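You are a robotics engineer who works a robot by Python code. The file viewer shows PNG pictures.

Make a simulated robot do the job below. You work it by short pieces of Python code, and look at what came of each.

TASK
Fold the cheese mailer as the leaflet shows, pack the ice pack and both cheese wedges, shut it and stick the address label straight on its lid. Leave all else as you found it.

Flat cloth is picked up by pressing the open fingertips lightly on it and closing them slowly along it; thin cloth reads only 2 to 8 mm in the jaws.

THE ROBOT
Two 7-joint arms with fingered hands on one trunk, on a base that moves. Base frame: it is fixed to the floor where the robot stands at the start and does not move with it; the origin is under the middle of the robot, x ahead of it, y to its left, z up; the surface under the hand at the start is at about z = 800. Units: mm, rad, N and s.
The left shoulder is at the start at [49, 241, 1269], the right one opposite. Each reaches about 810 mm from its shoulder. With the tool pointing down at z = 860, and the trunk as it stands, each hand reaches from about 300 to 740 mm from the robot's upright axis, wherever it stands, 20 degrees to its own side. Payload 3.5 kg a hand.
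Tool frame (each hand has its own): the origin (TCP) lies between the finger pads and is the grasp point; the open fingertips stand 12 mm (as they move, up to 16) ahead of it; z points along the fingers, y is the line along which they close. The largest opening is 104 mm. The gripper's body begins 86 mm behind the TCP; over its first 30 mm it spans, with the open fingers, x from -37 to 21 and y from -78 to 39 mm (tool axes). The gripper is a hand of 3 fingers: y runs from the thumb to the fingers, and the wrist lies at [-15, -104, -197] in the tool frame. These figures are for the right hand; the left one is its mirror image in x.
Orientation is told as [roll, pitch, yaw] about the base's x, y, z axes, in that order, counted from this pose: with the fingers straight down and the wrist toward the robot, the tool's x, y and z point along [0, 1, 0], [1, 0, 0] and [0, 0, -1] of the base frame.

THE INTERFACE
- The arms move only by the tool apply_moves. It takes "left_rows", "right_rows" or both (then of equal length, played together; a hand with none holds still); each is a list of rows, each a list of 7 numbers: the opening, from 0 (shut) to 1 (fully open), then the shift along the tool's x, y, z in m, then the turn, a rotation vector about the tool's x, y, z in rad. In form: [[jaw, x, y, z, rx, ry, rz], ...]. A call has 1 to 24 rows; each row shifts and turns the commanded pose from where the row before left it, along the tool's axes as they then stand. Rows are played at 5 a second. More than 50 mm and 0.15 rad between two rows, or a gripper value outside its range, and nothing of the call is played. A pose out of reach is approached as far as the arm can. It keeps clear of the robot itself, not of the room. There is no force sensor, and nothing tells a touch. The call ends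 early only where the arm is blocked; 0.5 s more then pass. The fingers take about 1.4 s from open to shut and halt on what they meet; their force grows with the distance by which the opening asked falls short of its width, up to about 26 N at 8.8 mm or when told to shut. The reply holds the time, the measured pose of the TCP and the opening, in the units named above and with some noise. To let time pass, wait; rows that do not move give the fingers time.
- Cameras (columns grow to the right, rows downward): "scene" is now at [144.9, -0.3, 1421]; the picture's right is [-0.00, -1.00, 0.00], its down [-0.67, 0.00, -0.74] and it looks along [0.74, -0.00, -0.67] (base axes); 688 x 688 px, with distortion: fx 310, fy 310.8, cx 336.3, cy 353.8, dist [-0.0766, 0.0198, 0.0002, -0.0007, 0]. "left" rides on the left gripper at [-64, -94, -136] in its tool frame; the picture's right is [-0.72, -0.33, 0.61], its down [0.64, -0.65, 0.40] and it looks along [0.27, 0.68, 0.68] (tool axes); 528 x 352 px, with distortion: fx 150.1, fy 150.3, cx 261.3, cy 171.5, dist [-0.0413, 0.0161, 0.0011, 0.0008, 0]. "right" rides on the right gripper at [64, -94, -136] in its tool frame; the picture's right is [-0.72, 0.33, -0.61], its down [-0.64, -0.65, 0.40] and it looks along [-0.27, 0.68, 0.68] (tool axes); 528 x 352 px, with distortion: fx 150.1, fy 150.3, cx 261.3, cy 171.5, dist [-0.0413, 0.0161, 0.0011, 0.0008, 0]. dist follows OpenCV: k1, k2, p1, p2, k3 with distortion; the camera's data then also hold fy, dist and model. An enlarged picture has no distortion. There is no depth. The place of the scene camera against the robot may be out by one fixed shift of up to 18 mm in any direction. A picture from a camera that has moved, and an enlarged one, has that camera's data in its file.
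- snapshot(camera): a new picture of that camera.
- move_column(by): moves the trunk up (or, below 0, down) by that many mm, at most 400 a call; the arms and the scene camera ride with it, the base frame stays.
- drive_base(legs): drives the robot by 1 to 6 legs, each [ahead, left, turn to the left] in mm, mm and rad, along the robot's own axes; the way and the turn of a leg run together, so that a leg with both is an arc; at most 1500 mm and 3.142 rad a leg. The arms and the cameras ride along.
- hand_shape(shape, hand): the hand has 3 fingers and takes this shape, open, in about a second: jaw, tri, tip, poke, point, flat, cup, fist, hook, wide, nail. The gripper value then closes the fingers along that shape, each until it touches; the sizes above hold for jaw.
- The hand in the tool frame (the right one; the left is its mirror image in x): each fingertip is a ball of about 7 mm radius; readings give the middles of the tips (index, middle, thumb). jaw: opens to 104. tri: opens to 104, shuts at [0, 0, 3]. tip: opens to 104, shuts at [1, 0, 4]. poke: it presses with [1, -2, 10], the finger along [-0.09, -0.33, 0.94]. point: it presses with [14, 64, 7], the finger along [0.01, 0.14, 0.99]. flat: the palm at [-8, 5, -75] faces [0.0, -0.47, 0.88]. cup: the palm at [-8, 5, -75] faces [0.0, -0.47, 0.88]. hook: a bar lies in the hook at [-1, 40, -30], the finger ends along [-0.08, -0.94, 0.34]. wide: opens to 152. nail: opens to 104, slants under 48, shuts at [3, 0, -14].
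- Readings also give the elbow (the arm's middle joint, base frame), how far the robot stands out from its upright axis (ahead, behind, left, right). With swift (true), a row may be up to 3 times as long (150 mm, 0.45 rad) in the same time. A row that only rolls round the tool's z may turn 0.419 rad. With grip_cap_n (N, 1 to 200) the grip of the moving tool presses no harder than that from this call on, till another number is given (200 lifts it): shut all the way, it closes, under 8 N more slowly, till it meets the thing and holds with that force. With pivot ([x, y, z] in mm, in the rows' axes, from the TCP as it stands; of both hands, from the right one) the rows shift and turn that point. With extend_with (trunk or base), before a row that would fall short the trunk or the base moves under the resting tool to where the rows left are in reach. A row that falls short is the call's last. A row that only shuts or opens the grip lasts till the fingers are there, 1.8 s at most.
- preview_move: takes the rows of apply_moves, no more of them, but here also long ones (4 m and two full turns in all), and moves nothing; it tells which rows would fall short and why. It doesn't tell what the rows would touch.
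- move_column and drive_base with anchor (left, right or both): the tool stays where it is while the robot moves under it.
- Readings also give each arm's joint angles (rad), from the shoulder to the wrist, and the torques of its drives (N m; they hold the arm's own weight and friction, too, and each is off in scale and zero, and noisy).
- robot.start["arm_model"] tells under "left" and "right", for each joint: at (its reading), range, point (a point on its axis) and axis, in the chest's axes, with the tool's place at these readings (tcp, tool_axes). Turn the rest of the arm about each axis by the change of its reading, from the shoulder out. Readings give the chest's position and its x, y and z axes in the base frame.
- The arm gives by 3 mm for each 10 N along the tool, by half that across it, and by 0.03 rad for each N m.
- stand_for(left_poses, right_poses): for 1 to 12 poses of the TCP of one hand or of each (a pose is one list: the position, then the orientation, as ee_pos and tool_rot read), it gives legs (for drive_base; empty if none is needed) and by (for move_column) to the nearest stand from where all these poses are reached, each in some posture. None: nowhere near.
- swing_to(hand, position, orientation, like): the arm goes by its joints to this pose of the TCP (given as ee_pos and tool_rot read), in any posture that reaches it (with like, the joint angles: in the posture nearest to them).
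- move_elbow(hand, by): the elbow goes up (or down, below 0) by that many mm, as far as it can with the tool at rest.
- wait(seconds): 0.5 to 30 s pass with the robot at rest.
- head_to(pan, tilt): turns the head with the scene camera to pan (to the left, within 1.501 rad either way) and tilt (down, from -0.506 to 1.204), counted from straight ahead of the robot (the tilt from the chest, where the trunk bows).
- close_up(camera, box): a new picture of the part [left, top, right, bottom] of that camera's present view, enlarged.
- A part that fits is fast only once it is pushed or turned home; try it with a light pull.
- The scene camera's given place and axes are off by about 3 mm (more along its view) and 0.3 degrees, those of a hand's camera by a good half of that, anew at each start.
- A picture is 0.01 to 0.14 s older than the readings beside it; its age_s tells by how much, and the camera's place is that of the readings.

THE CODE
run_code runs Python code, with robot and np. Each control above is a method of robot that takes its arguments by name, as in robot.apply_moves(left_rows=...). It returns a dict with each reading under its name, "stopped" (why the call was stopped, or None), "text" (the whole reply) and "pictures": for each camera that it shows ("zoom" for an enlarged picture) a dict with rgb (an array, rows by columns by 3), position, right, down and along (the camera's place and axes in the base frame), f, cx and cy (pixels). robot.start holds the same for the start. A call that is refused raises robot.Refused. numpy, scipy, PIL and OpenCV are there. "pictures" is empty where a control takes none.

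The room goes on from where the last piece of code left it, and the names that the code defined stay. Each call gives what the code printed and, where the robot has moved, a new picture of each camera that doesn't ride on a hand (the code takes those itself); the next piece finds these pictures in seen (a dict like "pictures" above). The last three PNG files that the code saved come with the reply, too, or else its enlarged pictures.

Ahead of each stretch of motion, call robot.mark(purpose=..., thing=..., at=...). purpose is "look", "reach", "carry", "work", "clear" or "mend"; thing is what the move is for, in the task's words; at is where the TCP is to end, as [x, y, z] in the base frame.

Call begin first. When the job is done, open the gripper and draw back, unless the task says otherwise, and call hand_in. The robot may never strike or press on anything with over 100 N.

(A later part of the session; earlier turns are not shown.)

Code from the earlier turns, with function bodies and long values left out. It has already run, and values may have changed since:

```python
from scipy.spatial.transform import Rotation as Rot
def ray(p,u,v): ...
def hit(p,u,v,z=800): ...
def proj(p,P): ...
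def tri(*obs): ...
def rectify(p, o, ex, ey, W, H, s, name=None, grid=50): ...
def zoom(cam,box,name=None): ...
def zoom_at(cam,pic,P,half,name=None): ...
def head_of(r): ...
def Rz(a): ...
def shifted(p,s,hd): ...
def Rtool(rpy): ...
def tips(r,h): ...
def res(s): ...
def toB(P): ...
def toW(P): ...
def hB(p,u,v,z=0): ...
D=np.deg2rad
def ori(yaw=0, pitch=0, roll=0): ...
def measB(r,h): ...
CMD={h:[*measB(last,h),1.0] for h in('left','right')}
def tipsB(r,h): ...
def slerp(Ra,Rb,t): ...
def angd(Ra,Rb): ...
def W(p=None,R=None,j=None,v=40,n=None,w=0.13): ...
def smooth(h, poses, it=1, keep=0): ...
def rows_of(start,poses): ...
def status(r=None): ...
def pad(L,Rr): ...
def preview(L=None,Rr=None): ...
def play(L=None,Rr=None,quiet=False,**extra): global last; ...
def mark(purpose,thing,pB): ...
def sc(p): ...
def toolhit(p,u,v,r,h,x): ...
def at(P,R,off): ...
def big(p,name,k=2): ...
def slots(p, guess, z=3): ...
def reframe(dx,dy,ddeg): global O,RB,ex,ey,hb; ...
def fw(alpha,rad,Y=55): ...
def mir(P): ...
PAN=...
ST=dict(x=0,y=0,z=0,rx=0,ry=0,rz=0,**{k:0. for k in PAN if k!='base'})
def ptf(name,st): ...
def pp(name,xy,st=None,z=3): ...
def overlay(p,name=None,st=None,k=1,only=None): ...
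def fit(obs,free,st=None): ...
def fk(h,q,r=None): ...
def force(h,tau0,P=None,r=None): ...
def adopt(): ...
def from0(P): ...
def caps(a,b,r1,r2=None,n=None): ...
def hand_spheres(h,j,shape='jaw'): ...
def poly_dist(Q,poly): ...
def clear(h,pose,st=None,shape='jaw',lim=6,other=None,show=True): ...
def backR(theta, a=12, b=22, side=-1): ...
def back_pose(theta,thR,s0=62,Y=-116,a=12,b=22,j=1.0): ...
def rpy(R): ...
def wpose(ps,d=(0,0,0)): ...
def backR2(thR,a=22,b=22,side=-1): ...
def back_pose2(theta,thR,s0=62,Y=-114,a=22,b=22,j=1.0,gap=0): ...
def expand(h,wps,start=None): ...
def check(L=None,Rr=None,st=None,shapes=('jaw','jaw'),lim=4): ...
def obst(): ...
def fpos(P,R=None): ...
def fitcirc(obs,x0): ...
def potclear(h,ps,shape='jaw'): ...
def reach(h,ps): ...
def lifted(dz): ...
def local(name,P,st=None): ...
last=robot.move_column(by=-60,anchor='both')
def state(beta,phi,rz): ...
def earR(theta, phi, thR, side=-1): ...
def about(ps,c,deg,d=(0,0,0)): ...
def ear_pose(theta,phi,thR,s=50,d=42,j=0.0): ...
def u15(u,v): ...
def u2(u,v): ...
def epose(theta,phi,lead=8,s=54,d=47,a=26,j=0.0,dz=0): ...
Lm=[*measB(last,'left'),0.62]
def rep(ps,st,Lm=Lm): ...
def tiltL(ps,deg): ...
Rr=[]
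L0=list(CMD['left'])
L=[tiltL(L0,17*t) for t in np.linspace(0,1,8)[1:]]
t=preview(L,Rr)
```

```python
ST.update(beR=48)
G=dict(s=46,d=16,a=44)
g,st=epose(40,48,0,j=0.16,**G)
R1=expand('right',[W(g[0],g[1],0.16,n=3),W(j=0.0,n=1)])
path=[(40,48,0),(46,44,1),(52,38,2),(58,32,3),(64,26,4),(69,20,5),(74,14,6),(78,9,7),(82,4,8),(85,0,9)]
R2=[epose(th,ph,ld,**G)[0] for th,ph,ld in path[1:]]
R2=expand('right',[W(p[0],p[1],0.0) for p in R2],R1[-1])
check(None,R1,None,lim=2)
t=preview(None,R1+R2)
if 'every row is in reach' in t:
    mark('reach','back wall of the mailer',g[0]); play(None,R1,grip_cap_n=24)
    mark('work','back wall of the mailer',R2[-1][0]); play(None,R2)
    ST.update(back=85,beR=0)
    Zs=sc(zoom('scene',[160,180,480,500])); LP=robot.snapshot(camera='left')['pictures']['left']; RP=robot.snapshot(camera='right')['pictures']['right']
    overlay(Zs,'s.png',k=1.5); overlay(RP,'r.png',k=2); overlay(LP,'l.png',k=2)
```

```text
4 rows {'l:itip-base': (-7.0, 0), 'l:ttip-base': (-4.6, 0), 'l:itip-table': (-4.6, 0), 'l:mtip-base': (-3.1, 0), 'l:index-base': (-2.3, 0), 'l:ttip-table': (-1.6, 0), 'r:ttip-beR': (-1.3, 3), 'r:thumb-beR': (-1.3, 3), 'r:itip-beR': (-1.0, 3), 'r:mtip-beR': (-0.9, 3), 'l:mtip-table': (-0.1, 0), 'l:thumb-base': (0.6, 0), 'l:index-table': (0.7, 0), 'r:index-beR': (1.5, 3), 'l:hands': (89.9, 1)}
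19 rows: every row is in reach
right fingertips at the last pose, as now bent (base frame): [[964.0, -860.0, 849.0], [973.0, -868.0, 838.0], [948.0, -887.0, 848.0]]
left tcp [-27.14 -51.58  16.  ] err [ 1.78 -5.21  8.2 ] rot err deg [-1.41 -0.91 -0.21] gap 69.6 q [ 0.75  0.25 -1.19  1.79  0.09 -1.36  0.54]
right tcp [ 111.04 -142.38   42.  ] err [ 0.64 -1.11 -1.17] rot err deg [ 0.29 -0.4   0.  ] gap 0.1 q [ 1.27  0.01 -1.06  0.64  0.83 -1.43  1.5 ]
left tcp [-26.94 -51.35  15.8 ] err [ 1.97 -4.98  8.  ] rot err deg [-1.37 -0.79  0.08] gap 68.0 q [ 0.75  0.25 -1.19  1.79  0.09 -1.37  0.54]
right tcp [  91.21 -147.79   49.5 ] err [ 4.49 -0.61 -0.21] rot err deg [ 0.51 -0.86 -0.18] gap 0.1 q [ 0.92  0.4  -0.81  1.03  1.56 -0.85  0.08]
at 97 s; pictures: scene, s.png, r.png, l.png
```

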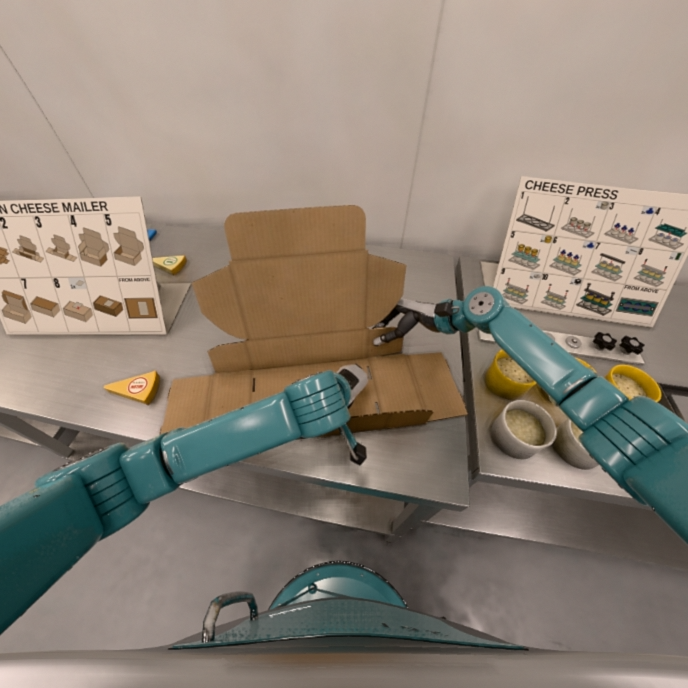

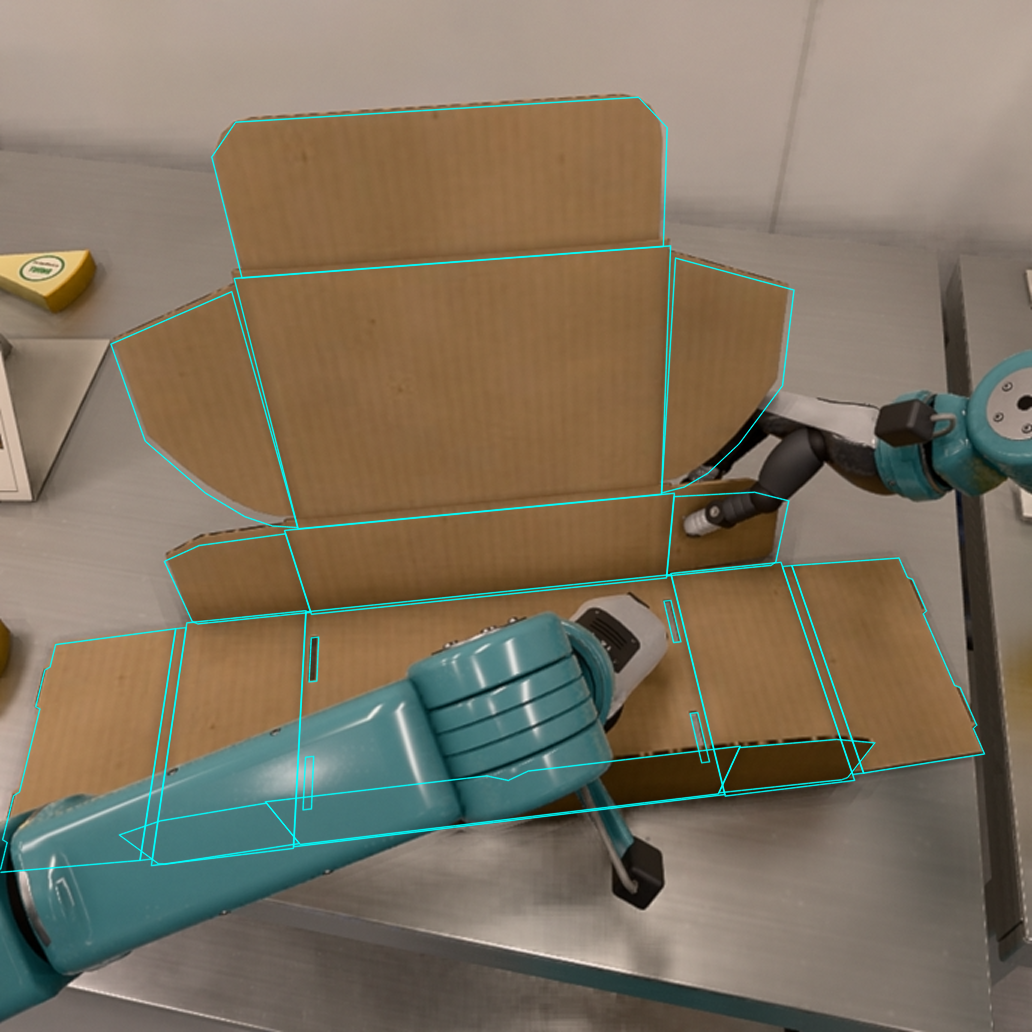

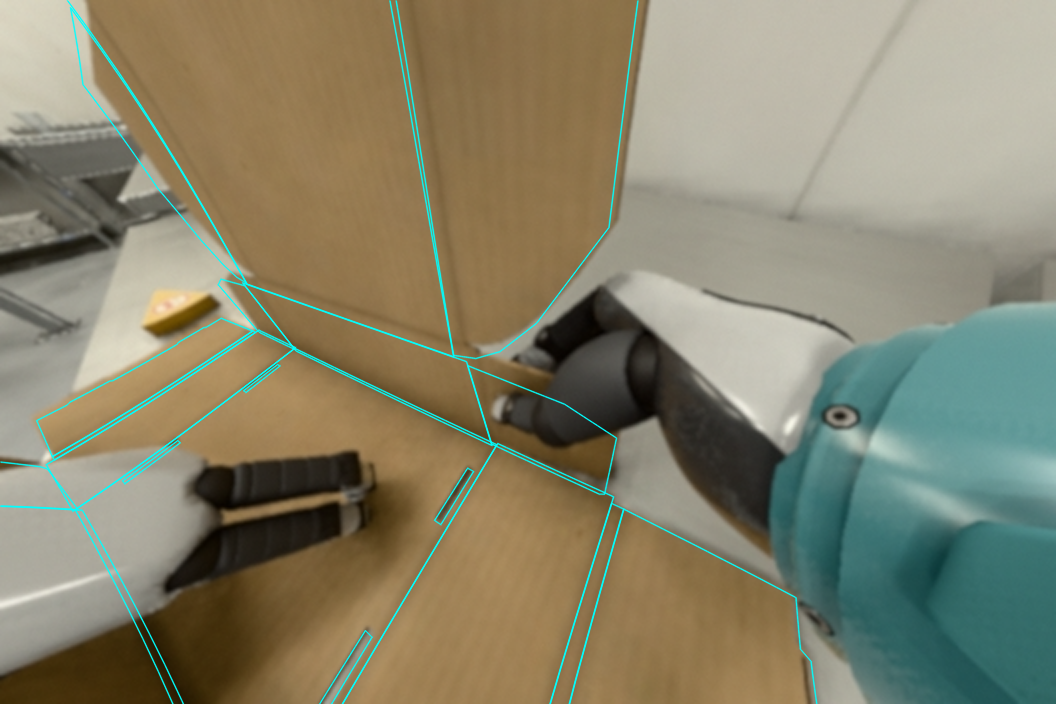

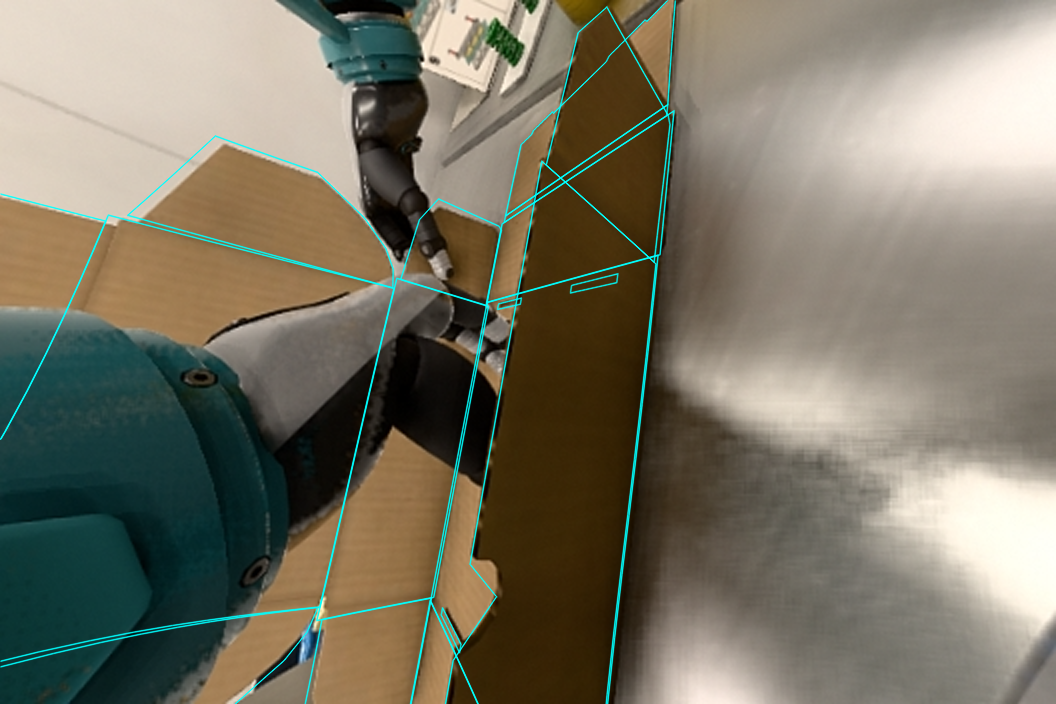

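```python
path=[(92,-3,9),(99,-6,9),(106,-9,9),(113,-13,9),(120,-16,9),(127,-19,9),(133,-22,9)]
R2=expand('right',[W(*epose(th,ph,ld,**G)[0]) for th,ph,ld in path])
print([potclear('right',p) for p in R2])
t=preview(None,R2)
if 'every row is in reach' in t:
    mark('work','back wall of the mailer',R2[-1][0]); play(None,R2)
    ST.update(back=128,beR=-22)
    Zs=sc(zoom('scene',[160,220,480,540])); LP=robot.snapshot(camera='left')['pictures']['left']; RP=robot.snapshot(camera='right')['pictures']['right']
    overlay(Zs,'s.png',k=1.5); overlay(RP,'r.png',k=2); overlay(LP,'l.png',k=2)
    print(fk('right',last['right_joint angles'])[2].round())
```

```text
[76.6, 71.0, 65.7, 60.5, 55.6, 50.6, 46.6, 42.6, 38.5, 34.4, 30.8, 27.1, 22.2]
13 rows: every row is in reach
right fingertips at the last pose, as now bent (base frame): [[927.0, -888.0, 843.0], [945.0, -890.0, 839.0], [932.0, -899.0, 836.0]]
left tcp [-27.66 -51.27  15.7 ] err [ 1.25 -4.9   7.9 ] rot err deg [-1.28 -0.95 -0.03] gap 67.1 q [ 0.75  0.25 -1.19  1.78  0.09 -1.36  0.54]
right tcp [  57.99 -146.13   47.4 ] err [ 3.57 -0.68  5.51] rot err deg [ 0.38 -0.62 -0.06] gap 0.1 q [ 0.63  0.39 -0.52  1.19  1.85 -0.82 -1.14]
[[-449. -171.  409.]
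 [-458. -237.  409.]
 [-422. -276.  335.]
 [-313. -358.  172.]
 [-225. -359.  141.]
 [ -38. -329.  129.]
 [  -8. -285.  116.]]
at 100 s; pictures: scene, s.png, r.png, l.png
```

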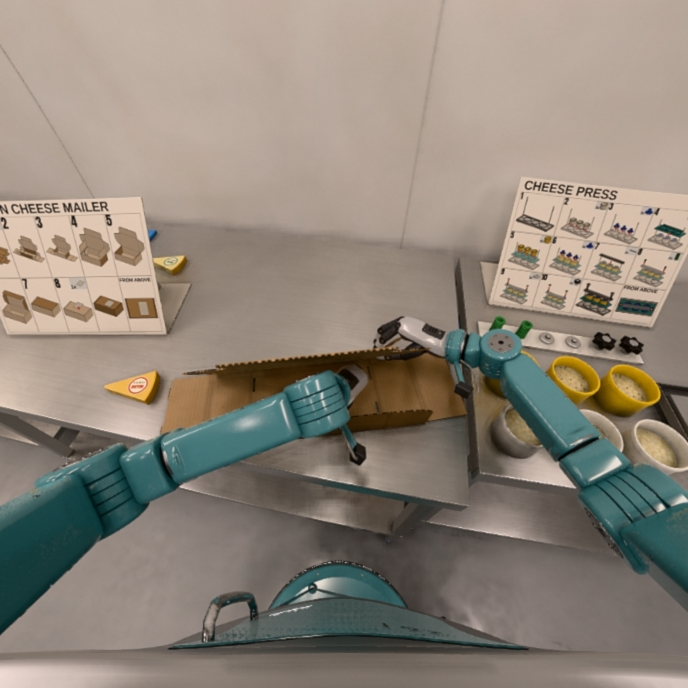

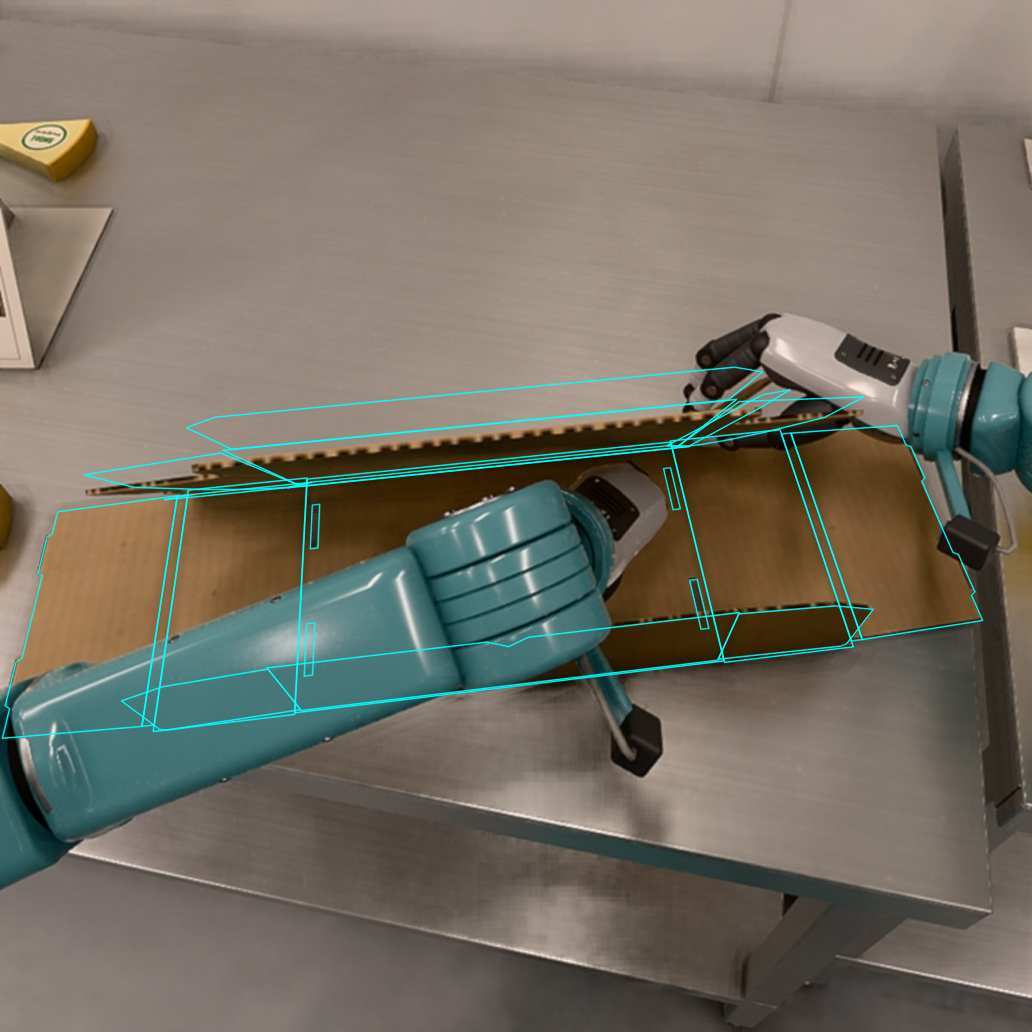

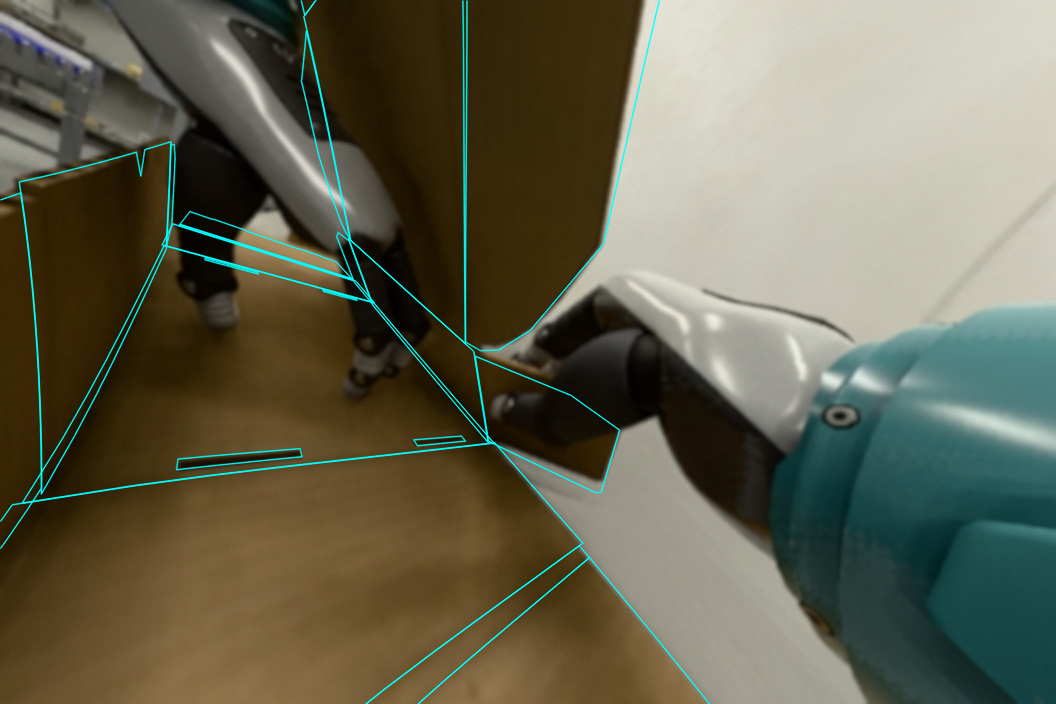

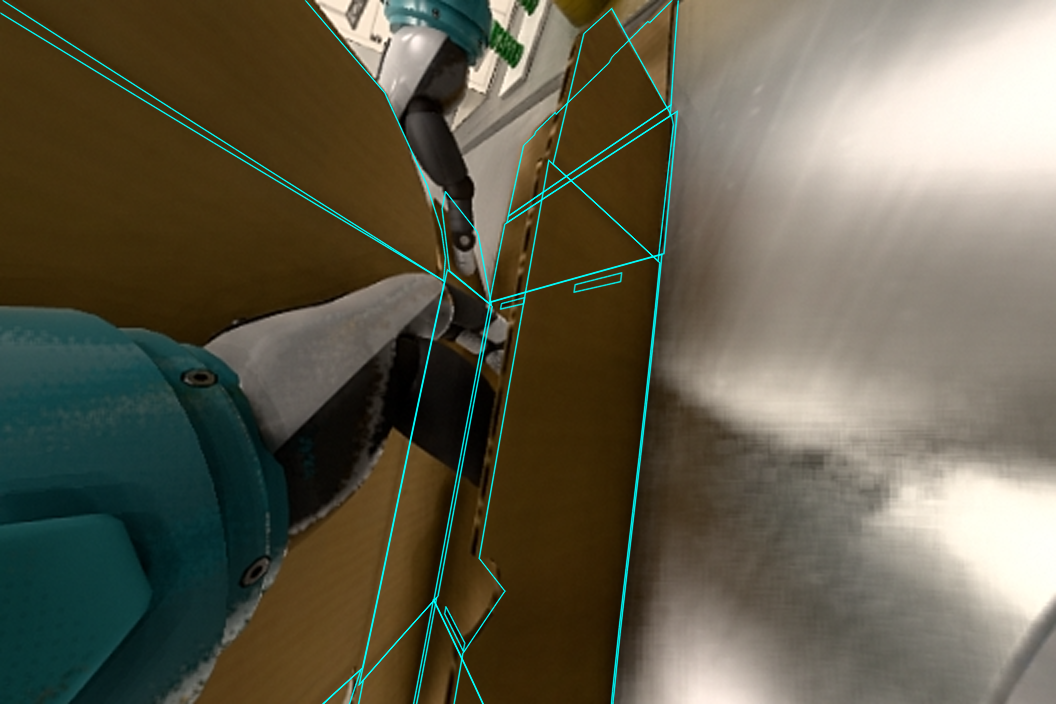

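```python
obs=[(Zs,u15(192,467),'tuck',(398,110,1.5)),(Zs,u15(86,492),'wingL',(300,190,1.5)),(Zs,u15(862,412),'wingR',(300,-190,1.5)),
(RP,u2(479,347),'back',(167,-125.5)),(RP,u2(601,480),'beR',(88,-204)),(RP,u2(604,243),'wingR',(239,-190)),(LP,u2(385,94),'wingR',(300,-190))]
fit(obs[:6],['back','lid','beR'])
print(clear('left',[*measB(last,'left'),0.64],ST,'jaw',15,None,False))
T=tipsB(last,'right'); Lc=local('beR',T); print('tips on ear (s,d,z):',np.c_[Lc[:,0]-85,-Lc[:,1]-125.5,Lc[:,2]].round(1))
big(RP,'r.png',2)
```

```text
{'back': 125.1, 'lid': 0.1, 'beR': -28.9} res [0.52 1.31 1.93 0.57 0.74 1.97]
{'mtip-base': 5.9, 'itip-base': 1.5, 'ttip-base': 2.2, 'index-base': 6.8, 'middle-base': 11.6, 'thumb-base': 7.4, 'middle-lid': 12.7, 'palm-lid': 5.1, 'flange-tuck': 10.8, 'mtip-table': 8.9, 'itip-table': 4.5, 'ttip-table': 5.2, 'index-table': 9.8, 'middle-table': 14.6, 'thumb-table': 10.4}
tips on ear (s,d,z): [[54.5 10.6 -1.1]
 [42.9 24.4 -2.3]
 [48.9 17.1  9.7]]
at 100 s; pictures: r.png
```

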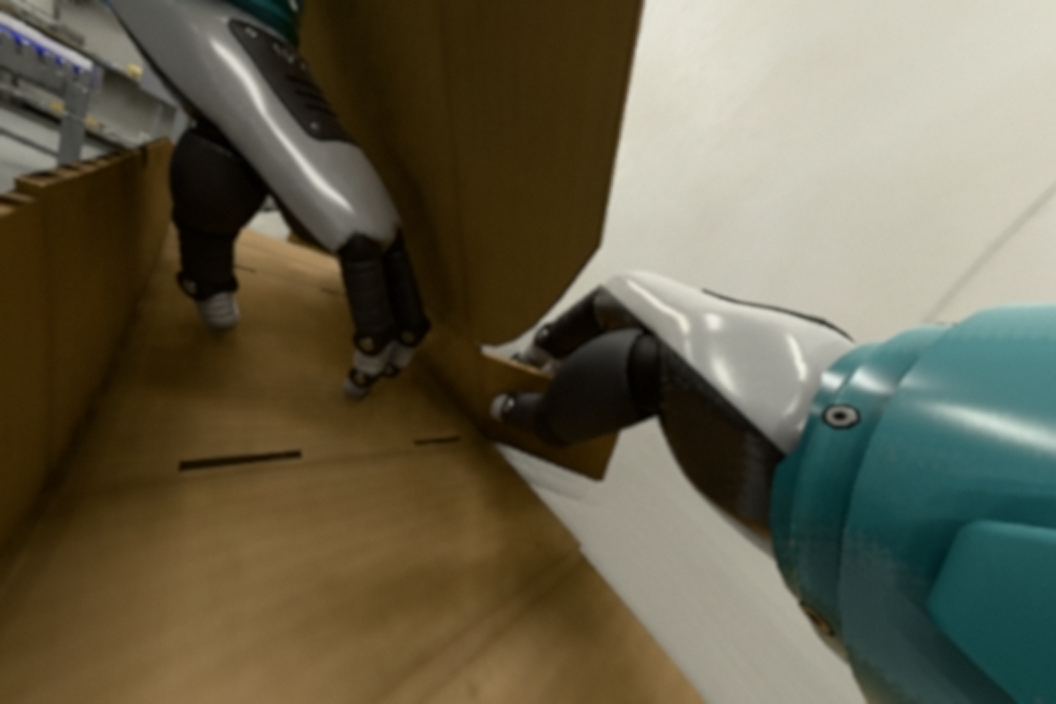

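```python
path=[(139,-21,8),(139,-21,8),(128,-17,6),(120,-14,5),(112,-11,4),(104,-7,3),(97,-4,2),(91,-1,1),(88,0,0)]
R2=expand('right',[W(*epose(th,ph,ld,**dict(G,s=48))[0]) for th,ph,ld in path]+[W(j=0.22,n=1)])
print([potclear('right',p) for p in R2])
t=preview(None,R2)
if 'every row is in reach' in t:
    mark('work','back wall of the mailer',R2[-1][0]); play(None,R2)
    ST.update(back=88,beR=0,lid=0)
    Zs=sc(zoom('scene',[160,180,480,500])); LP=robot.snapshot(camera='left')['pictures']['left']; RP=robot.snapshot(camera='right')['pictures']['right']
    overlay(Zs,'s.png',k=1.5); overlay(RP,'r.png',k=2); overlay(LP,'l.png',k=2)
```

```text
[11.3, 11.3, 15.9, 20.7, 25.4, 30.1, 35.6, 41.0, 47.2, 53.4, 59.6, 65.7, 77.6, 84.0, 84.0]
15 rows: every row is in reach
right fingertips at the last pose, as now bent (base frame): [[957.0, -868.0, 853.0], [965.0, -879.0, 841.0], [952.0, -880.0, 851.0]]
left tcp [-27.01 -51.43  15.7 ] err [ 1.91 -5.06  7.9 ] rot err deg [-1.33 -0.83  0.02] gap 68.0 q [ 0.75  0.25 -1.19  1.78  0.09 -1.36  0.54]
right tcp [  86.25 -147.02   51.2 ] err [ 2.38  0.18 -0.7 ] rot err deg [ 0.18 -0.34 -0.18] gap 22.1 q [ 0.83  0.49 -0.85  1.28  1.33 -0.67  0.42]
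at 104 s; pictures: scene, s.png, r.png, l.png
```

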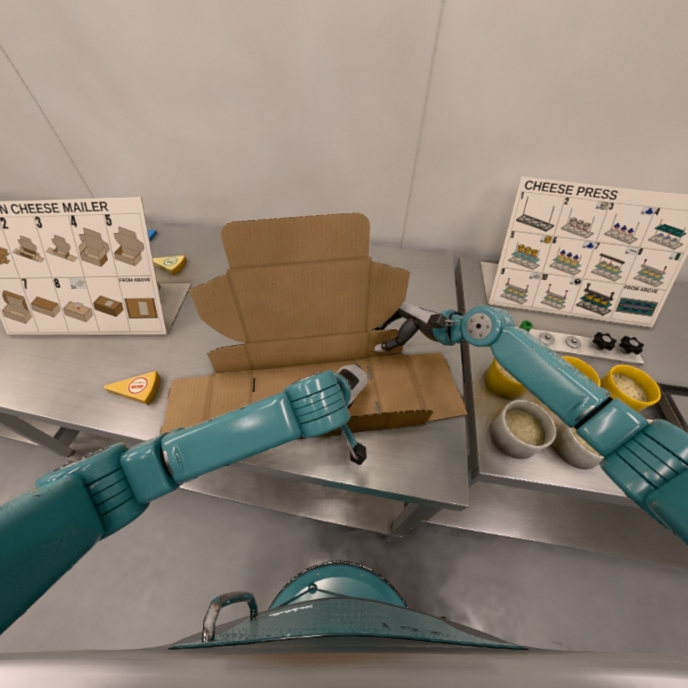

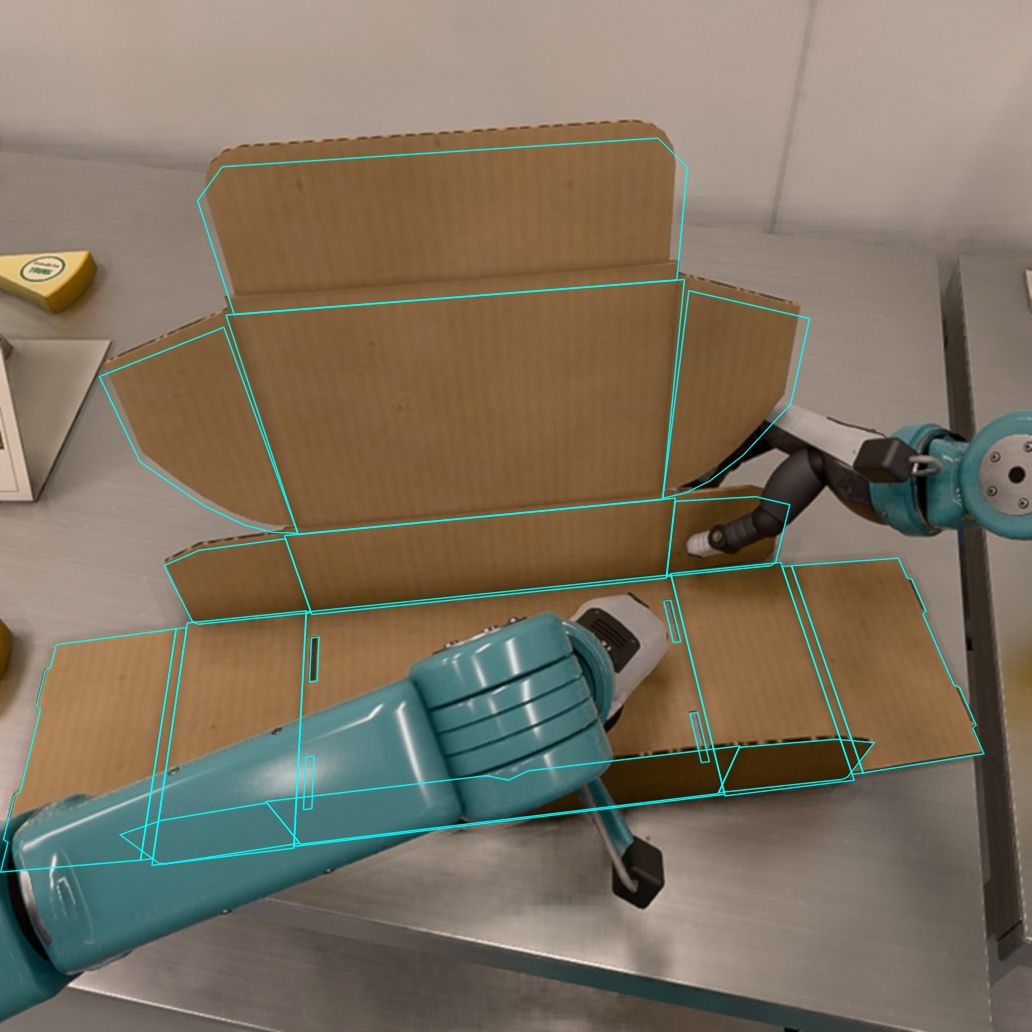

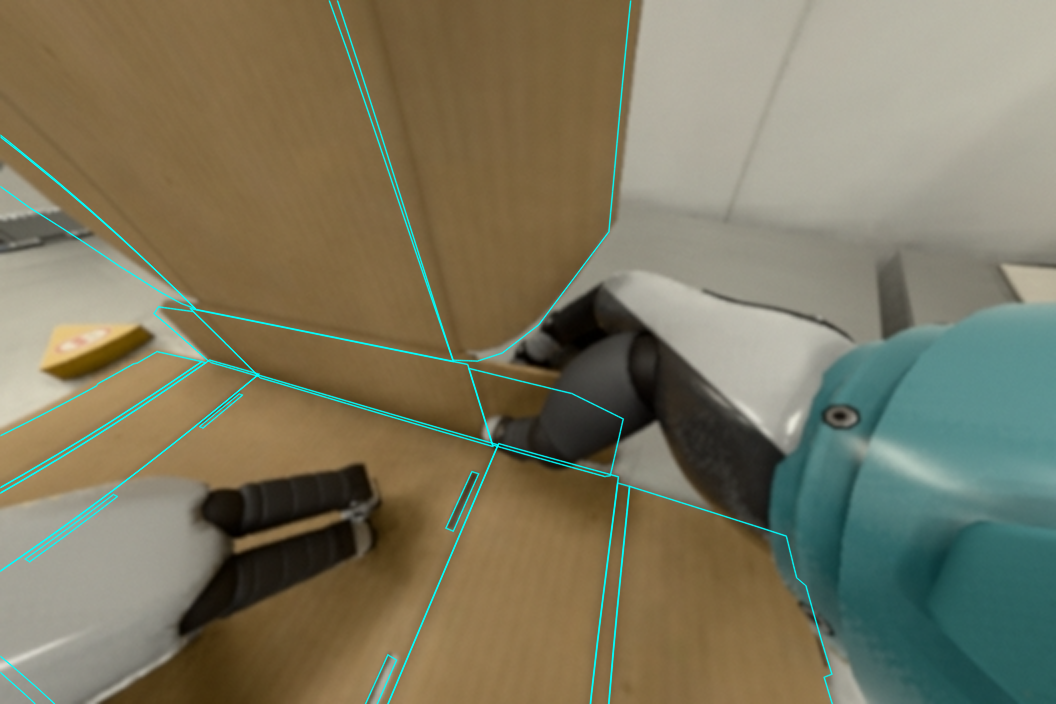

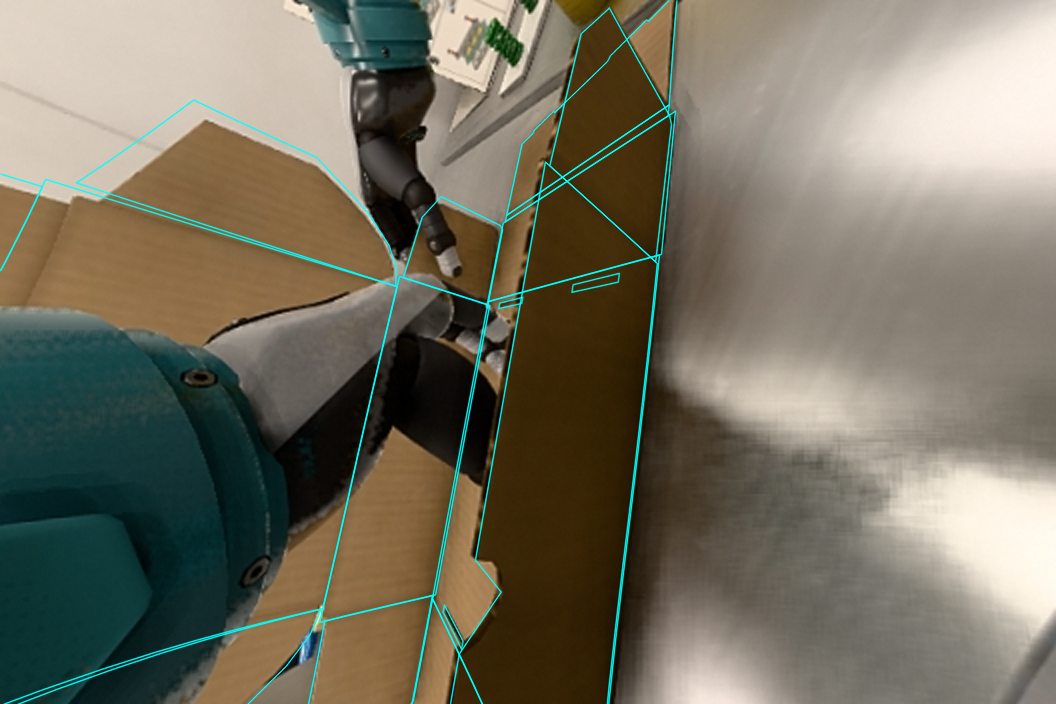

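```python
ST.update(back=86,lid=-4,front=86,beR=-3)
def pclear(h,pose,name,st,shape='jaw'):
    p,R,j=pose; S,N=hand_spheres(h,j,shape); C=S[:,:3]@R.T+p; Rp,t=ptf(name,st); Q=(C-t)@Rp
    d=np.hypot(poly_dist(Q[:,:2],PAN[name][2]),np.maximum(np.abs(Q[:,2]-1.5)-1.5,0))-S[:,3]; i=d.argmin(); return d[i],N[i]
def touch(h,name,st,xy,R,j,gap=0,shape='jaw',side=-1,off=(0,0,3.5)):
    # TCP pose whose point `off` is over xy of the panel, on its outer (side -1) or inner (+1) face, just touching
    Rp,_=ptf(name,st); n=side*Rp[:,2]; c=pp(name,[(*xy,1.5)],st)-R@np.array(off,float); u=70.
    for _ in range(60):
        d,nm=pclear(h,[c+n*u,R,j],name,st,shape)
        if d-gap<0.05: break
        u-=max(0.05,(d-gap)*0.8)
    return [c+n*u,R,j]
def earxy(name,s,d): return ((85+s)*(1 if name[0]=='b' else -1),(125.5+d)*(1 if name[-1]=='L' else -1))
def ear_sweep(h,name,R,st0,phis,s=54,d=58,wall=89):
    out=[];sts=[]
    for ph in phis:
        st=dict(st0); st[name]=ph; st['back' if name[0]=='b' else 'front']=wall
        out.append(touch(h,name,st,earxy(name,s,d),R(ph) if callable(R) else R,0.0)); sts.append(st)
    return out,sts
Rp_=ori(0,0,42)
phis=[0,20,40,60,80,97,108]
B1,sB=ear_sweep('right','beR',Rp_,ST,phis)
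st1=dict(ST,beR=84); F1,sF=ear_sweep('right','feR',Rp_,st1,phis)
Lm=[*measB(last,'left'),0.64]
for ps,st in zip(B1+F1,sB+sF): print(ps[0].round(1),reach('right',ps),potclear('right',ps),clear('right',ps,st,'jaw',5,Lm,False),{k:v for k,v in clear('left',Lm,st,'jaw',8,None,False).items() if 'e' in k.split('-')[1][1:2]})
print(CMD['right'])
```

```text
[ 103.1 -189.2   57.7] 511 85.2 {'thumb-beR': 0.0, 'ttip-beR': 4.1, 'hands': 117.2} {}
[  77.6 -190.8   58.2] 489 82.0 {'thumb-beR': 0.9, 'ttip-beR': 0.0, 'hands': 103.4} {}
[  56.3 -184.3   58.6] 469 83.1 {'thumb-beR': 2.4, 'ttip-beR': 0.0, 'hands': 87.8} {}
[  38.6 -170.    58.9] 451 91.9 {'thumb-beR': 3.2, 'ttip-beR': 0.0, 'itip-beR': 3.2, 'hands': 68.4} {}
[  27.9 -152.2   59.1] 439 95.7 {'index-beR': 4.1, 'ttip-beR': 2.3, 'itip-beR': 0.0, 'hands': 48.5} {}
[  23.9 -137.3   59.1] 433 99.3 {'index-beR': 3.4, 'itip-beR': 0.0, 'hands': 33.3} {}
[  23.4 -127.    59.1] 432 102.9 {'index-beR': 2.7, 'itip-beR': 0.0, 'hands': 23.1} {'middle-beR': 6.0}
[-117.8 -187.4   57.6] 330 62.0 {'index-feR': 2.1, 'middle-feR': 0.0, 'hands': 104.4} {}
[ -89.6 -191.5   58.1] 352 61.4 {'index-feR': 0.0, 'middle-feR': 4.1, 'itip-feR': 4.5, 'hands': 91.8} {}
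[ -65.  -185.3   58.5] 368 66.7 {'index-feR': 0.1, 'itip-feR': 0.0, 'hands': 75.6} {}
[ -46.9 -173.    58.8] 380 73.5 {'index-feR': 1.9, 'itip-feR': 0.0, 'hands': 59.1} {}
[ -34.3 -154.2   59. ] 386 85.6 {'index-feR': 3.2, 'itip-feR': 0.0, 'hands': 38.8} {}
[ -29.7 -135.1   59.1] 388 93.5 {'index-feR': 4.0, 'ttip-feR': 3.1, 'itip-feR': 0.0, 'hands': 19.7} {}
[ -30.2 -122.2   59.1] 386 98.0 {'index-feR': 4.3, 'thumb-feR': 3.6, 'ttip-feR': 0.1, 'itip-feR': 0.0, 'hands': 7.3} {'index-feR': 0.8}
[array([  83.87, -147.2 ,   51.9 ]), array([[ 0.03,  1.  , -0.02],
       [ 0.69, -0.  ,  0.72],
       [ 0.72, -0.03, -0.69]]), 0.22]
at 104 s; pictures: none, as the robot has not moved
```

```python
def handpair(Lp,Rp,sl='jaw',sr='jaw'):
    S1,N1=hand_spheres('left',Lp[2],sl); S2,N2=hand_spheres('right',Rp[2],sr)
    C1=S1[:,:3]@Lp[1].T+Lp[0]; C2=S2[:,:3]@Rp[1].T+Rp[0]
    d=np.linalg.norm(C1[:,None]-C2[None],axis=2)-S1[:,3,None]-S2[None,:,3]; i,j=np.unravel_index(d.argmin(),d.shape); return round(d[i,j],1),N1[i],N2[j]
print(handpair(Lm,F1[-1]))
phis=[0,20,40,60,80,96,107]
B1,sB=ear_sweep('right','beR',Rp_,ST,phis); F1,sF=ear_sweep('right','feR',Rp_,st1,phis[:-1]+[106])
A0=expand('right',[W([85,-180,72],None,0.22,n=2),W([88,-212,84],Rp_,0.18,n=2),W([110,-208,78],None,0.05,n=1),W([112,-192,60],None,0.0,n=1)])
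A1=[p for p in B1[1:]]; A1=expand('right',[W(*B1[0],n=1)]+[W(*p,n=1) for p in A1]+[W(n=1)],A0[-1])
A2=expand('right',[W([15,-160,62],n=1),W([-20,-192,76],n=1),W([-62,-214,92],n=1),W([-105,-218,90],n=1),W([-126,-200,68],n=1)],A1[-1])
A3=expand('right',[W(*p,n=1) for p in F1]+[W(n=1),W([-30,-160,66],n=2)],A2[-1])
sts=[ST]*len(A0)+[dict(ST,beR=120)]*0
check(None,A0,ST,lim=3); check(None,A2,st1,lim=5)
t=preview(None,A0+A1); t=preview(None,A0+A1+A2+A3)
```

```text
(np.float64(7.3), np.str_('index'), np.str_('itip'))
6 rows {'l:itip-base': (-7.0, 0), 'l:ttip-base': (-4.6, 0), 'l:itip-table': (-4.6, 0), 'l:mtip-base': (-3.1, 0), 'l:index-base': (-2.3, 0), 'l:ttip-table': (-1.6, 0), 'l:mtip-table': (-0.1, 0), 'l:thumb-base': (0.6, 0), 'l:index-table': (0.7, 0), 'l:middle-base': (2.7, 0), 'r:thumb-beR': (2.7, 5), 'l:hands': (81.6, 0)}
7 rows {'l:itip-base': (-7.0, 0), 'l:ttip-base': (-4.6, 0), 'l:itip-table': (-4.6, 0), 'l:mtip-base': (-3.1, 0), 'l:index-base': (-2.3, 0), 'l:ttip-table': (-1.6, 0), 'l:mtip-table': (-0.1, 0), 'l:thumb-base': (0.6, 0), 'l:index-table': (0.7, 0), 'l:middle-base': (2.7, 0), 'l:thumb-table': (3.6, 0), 'l:hands': (56.0, 0)}
14 rows: every row is in reach
right fingertips at the last pose, as now bent (base frame): [[908.0, -885.0, 859.0], [916.0, -895.0, 848.0], [882.0, -914.0, 856.0]]
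31 rows: every row is in reach
right fingertips at the last pose, as now bent (base frame): [[888.0, -944.0, 866.0], [896.0, -954.0, 855.0], [862.0, -972.0, 863.0]]
at 104 s; pictures: scene
```

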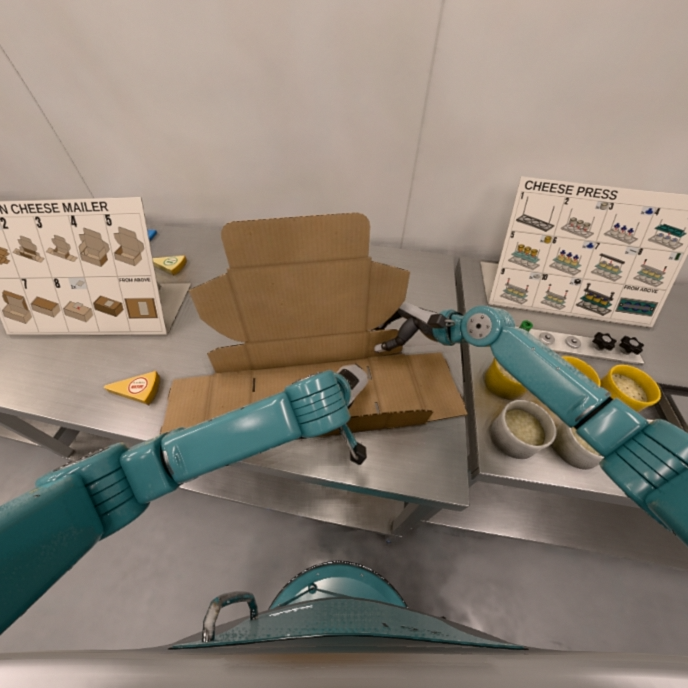

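```python
def look(box=[160,180,480,500],ov=True,cams='slr'):
    global Zs,LP,RP
    Zs=sc(zoom('scene',box)); LP=robot.snapshot(camera='left')['pictures']['left']; RP=robot.snapshot(camera='right')['pictures']['right']
    for c,p,kk in (('s',Zs,1.5),('l',LP,2),('r',RP,2)):
        if c in cams: (overlay(p,c+'.png',k=kk) if ov else big(p,c+'.png',kk))
mark('work','back-right ear of the mailer',B1[-1][0]); play(None,A0+A1+A2[:-2])
ST.update(beR=84,back=89); look()
```

```text
left tcp [-25.51 -51.51  14.  ] err [ 3.4  -5.14  6.2 ] rot err deg [-0.94 -0.41 -0.43] gap 70.7 q [ 0.76  0.25 -1.19  1.78  0.1  -1.37  0.53]
right tcp [ -58.55 -214.07   91.1 ] err [ 3.45 -0.07 -0.9 ] rot err deg [ 0.23 -0.57 -0.23] gap 0.0 q [ 0.51  1.03 -0.77  1.99  1.16 -0.58  0.77]
at 109 s; pictures: scene, s.png, l.png, r.png
```

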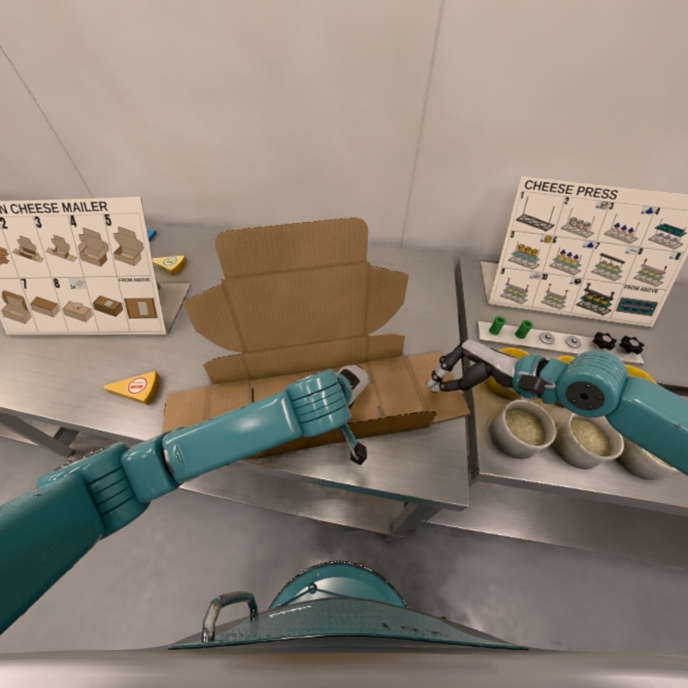

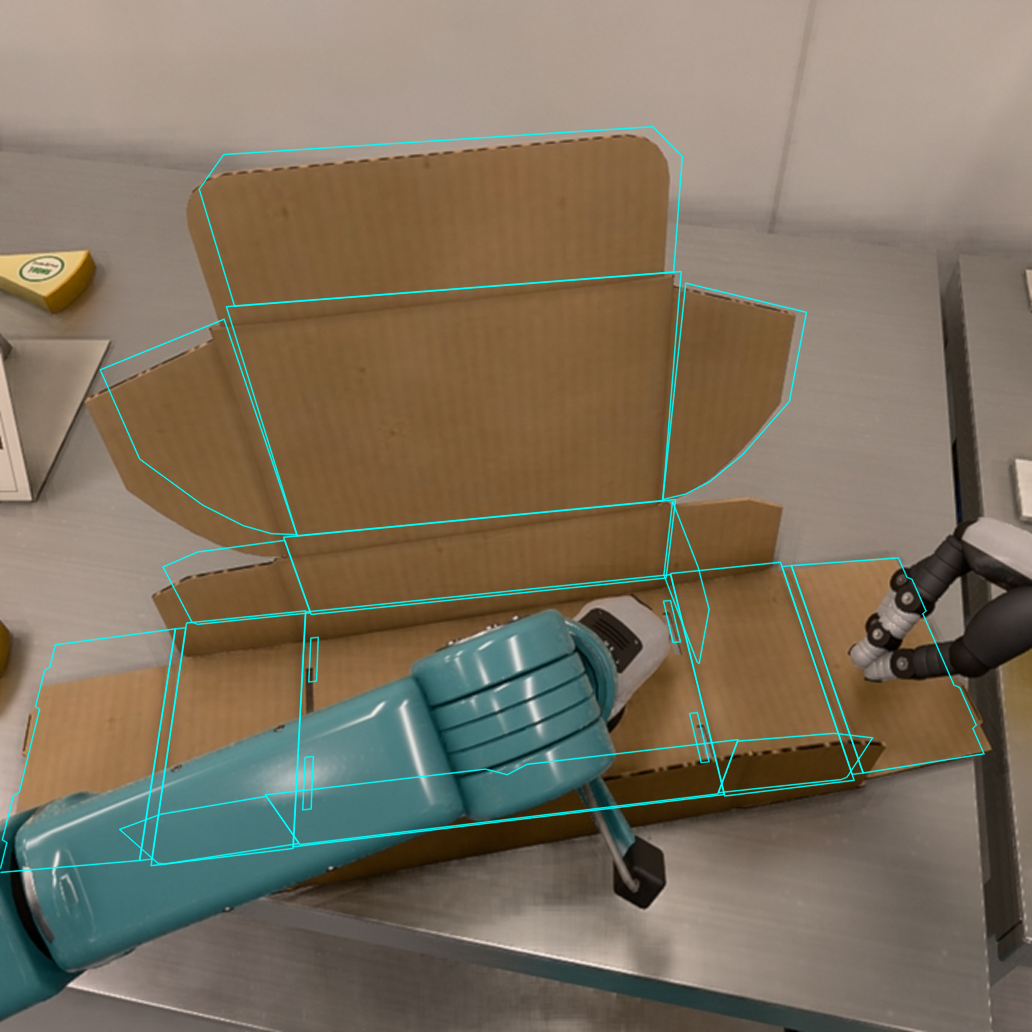

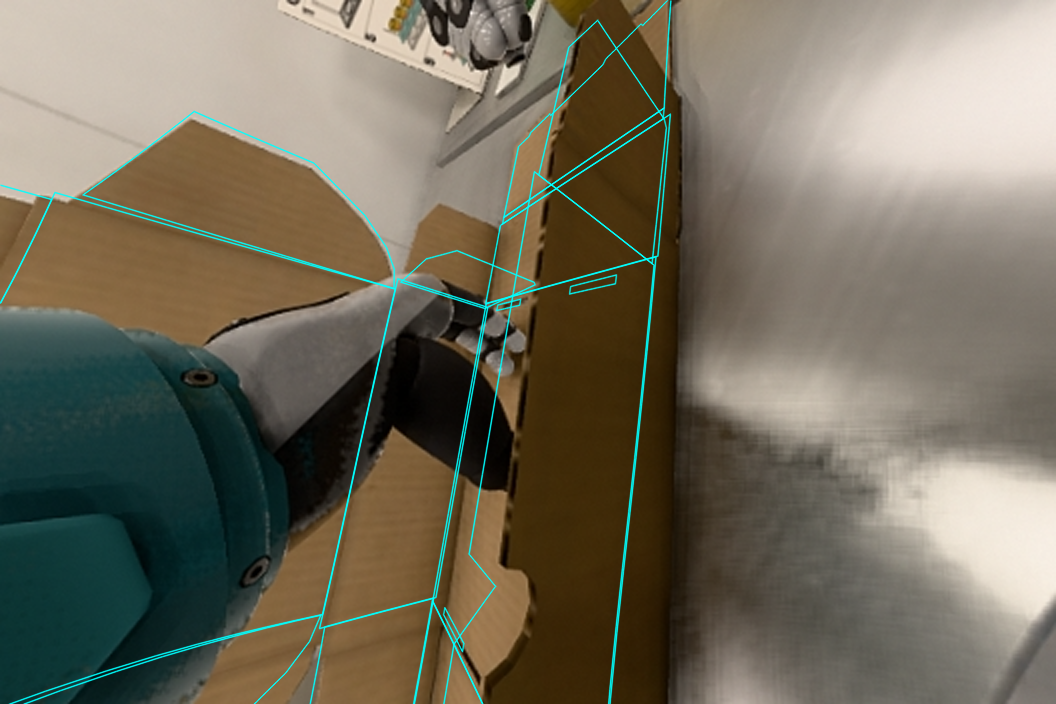

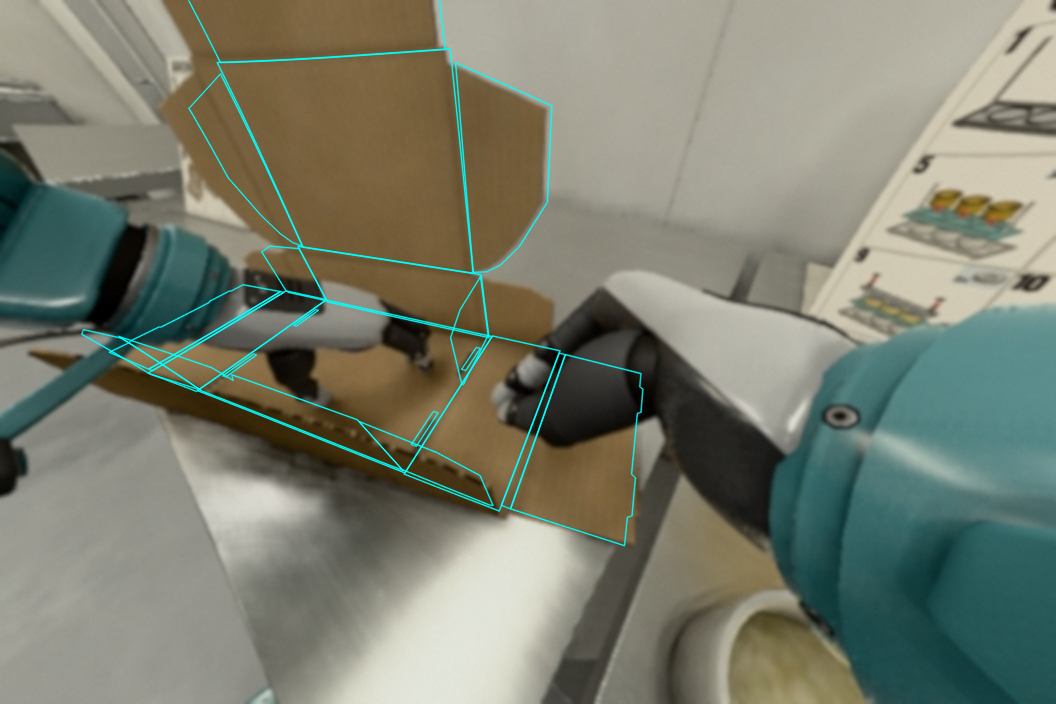

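```python
ST.update(beR=0)
Z1=zoom_at('right',RP,toW([85,-165,30]),36,'r.png')
Z2=zoom_at('left',LP,toW([85,-165,30]),36,'l.png')
big(Zs,'s.png',1.5)
```

```text
at 109 s; pictures: r.png, l.png, s.png
```

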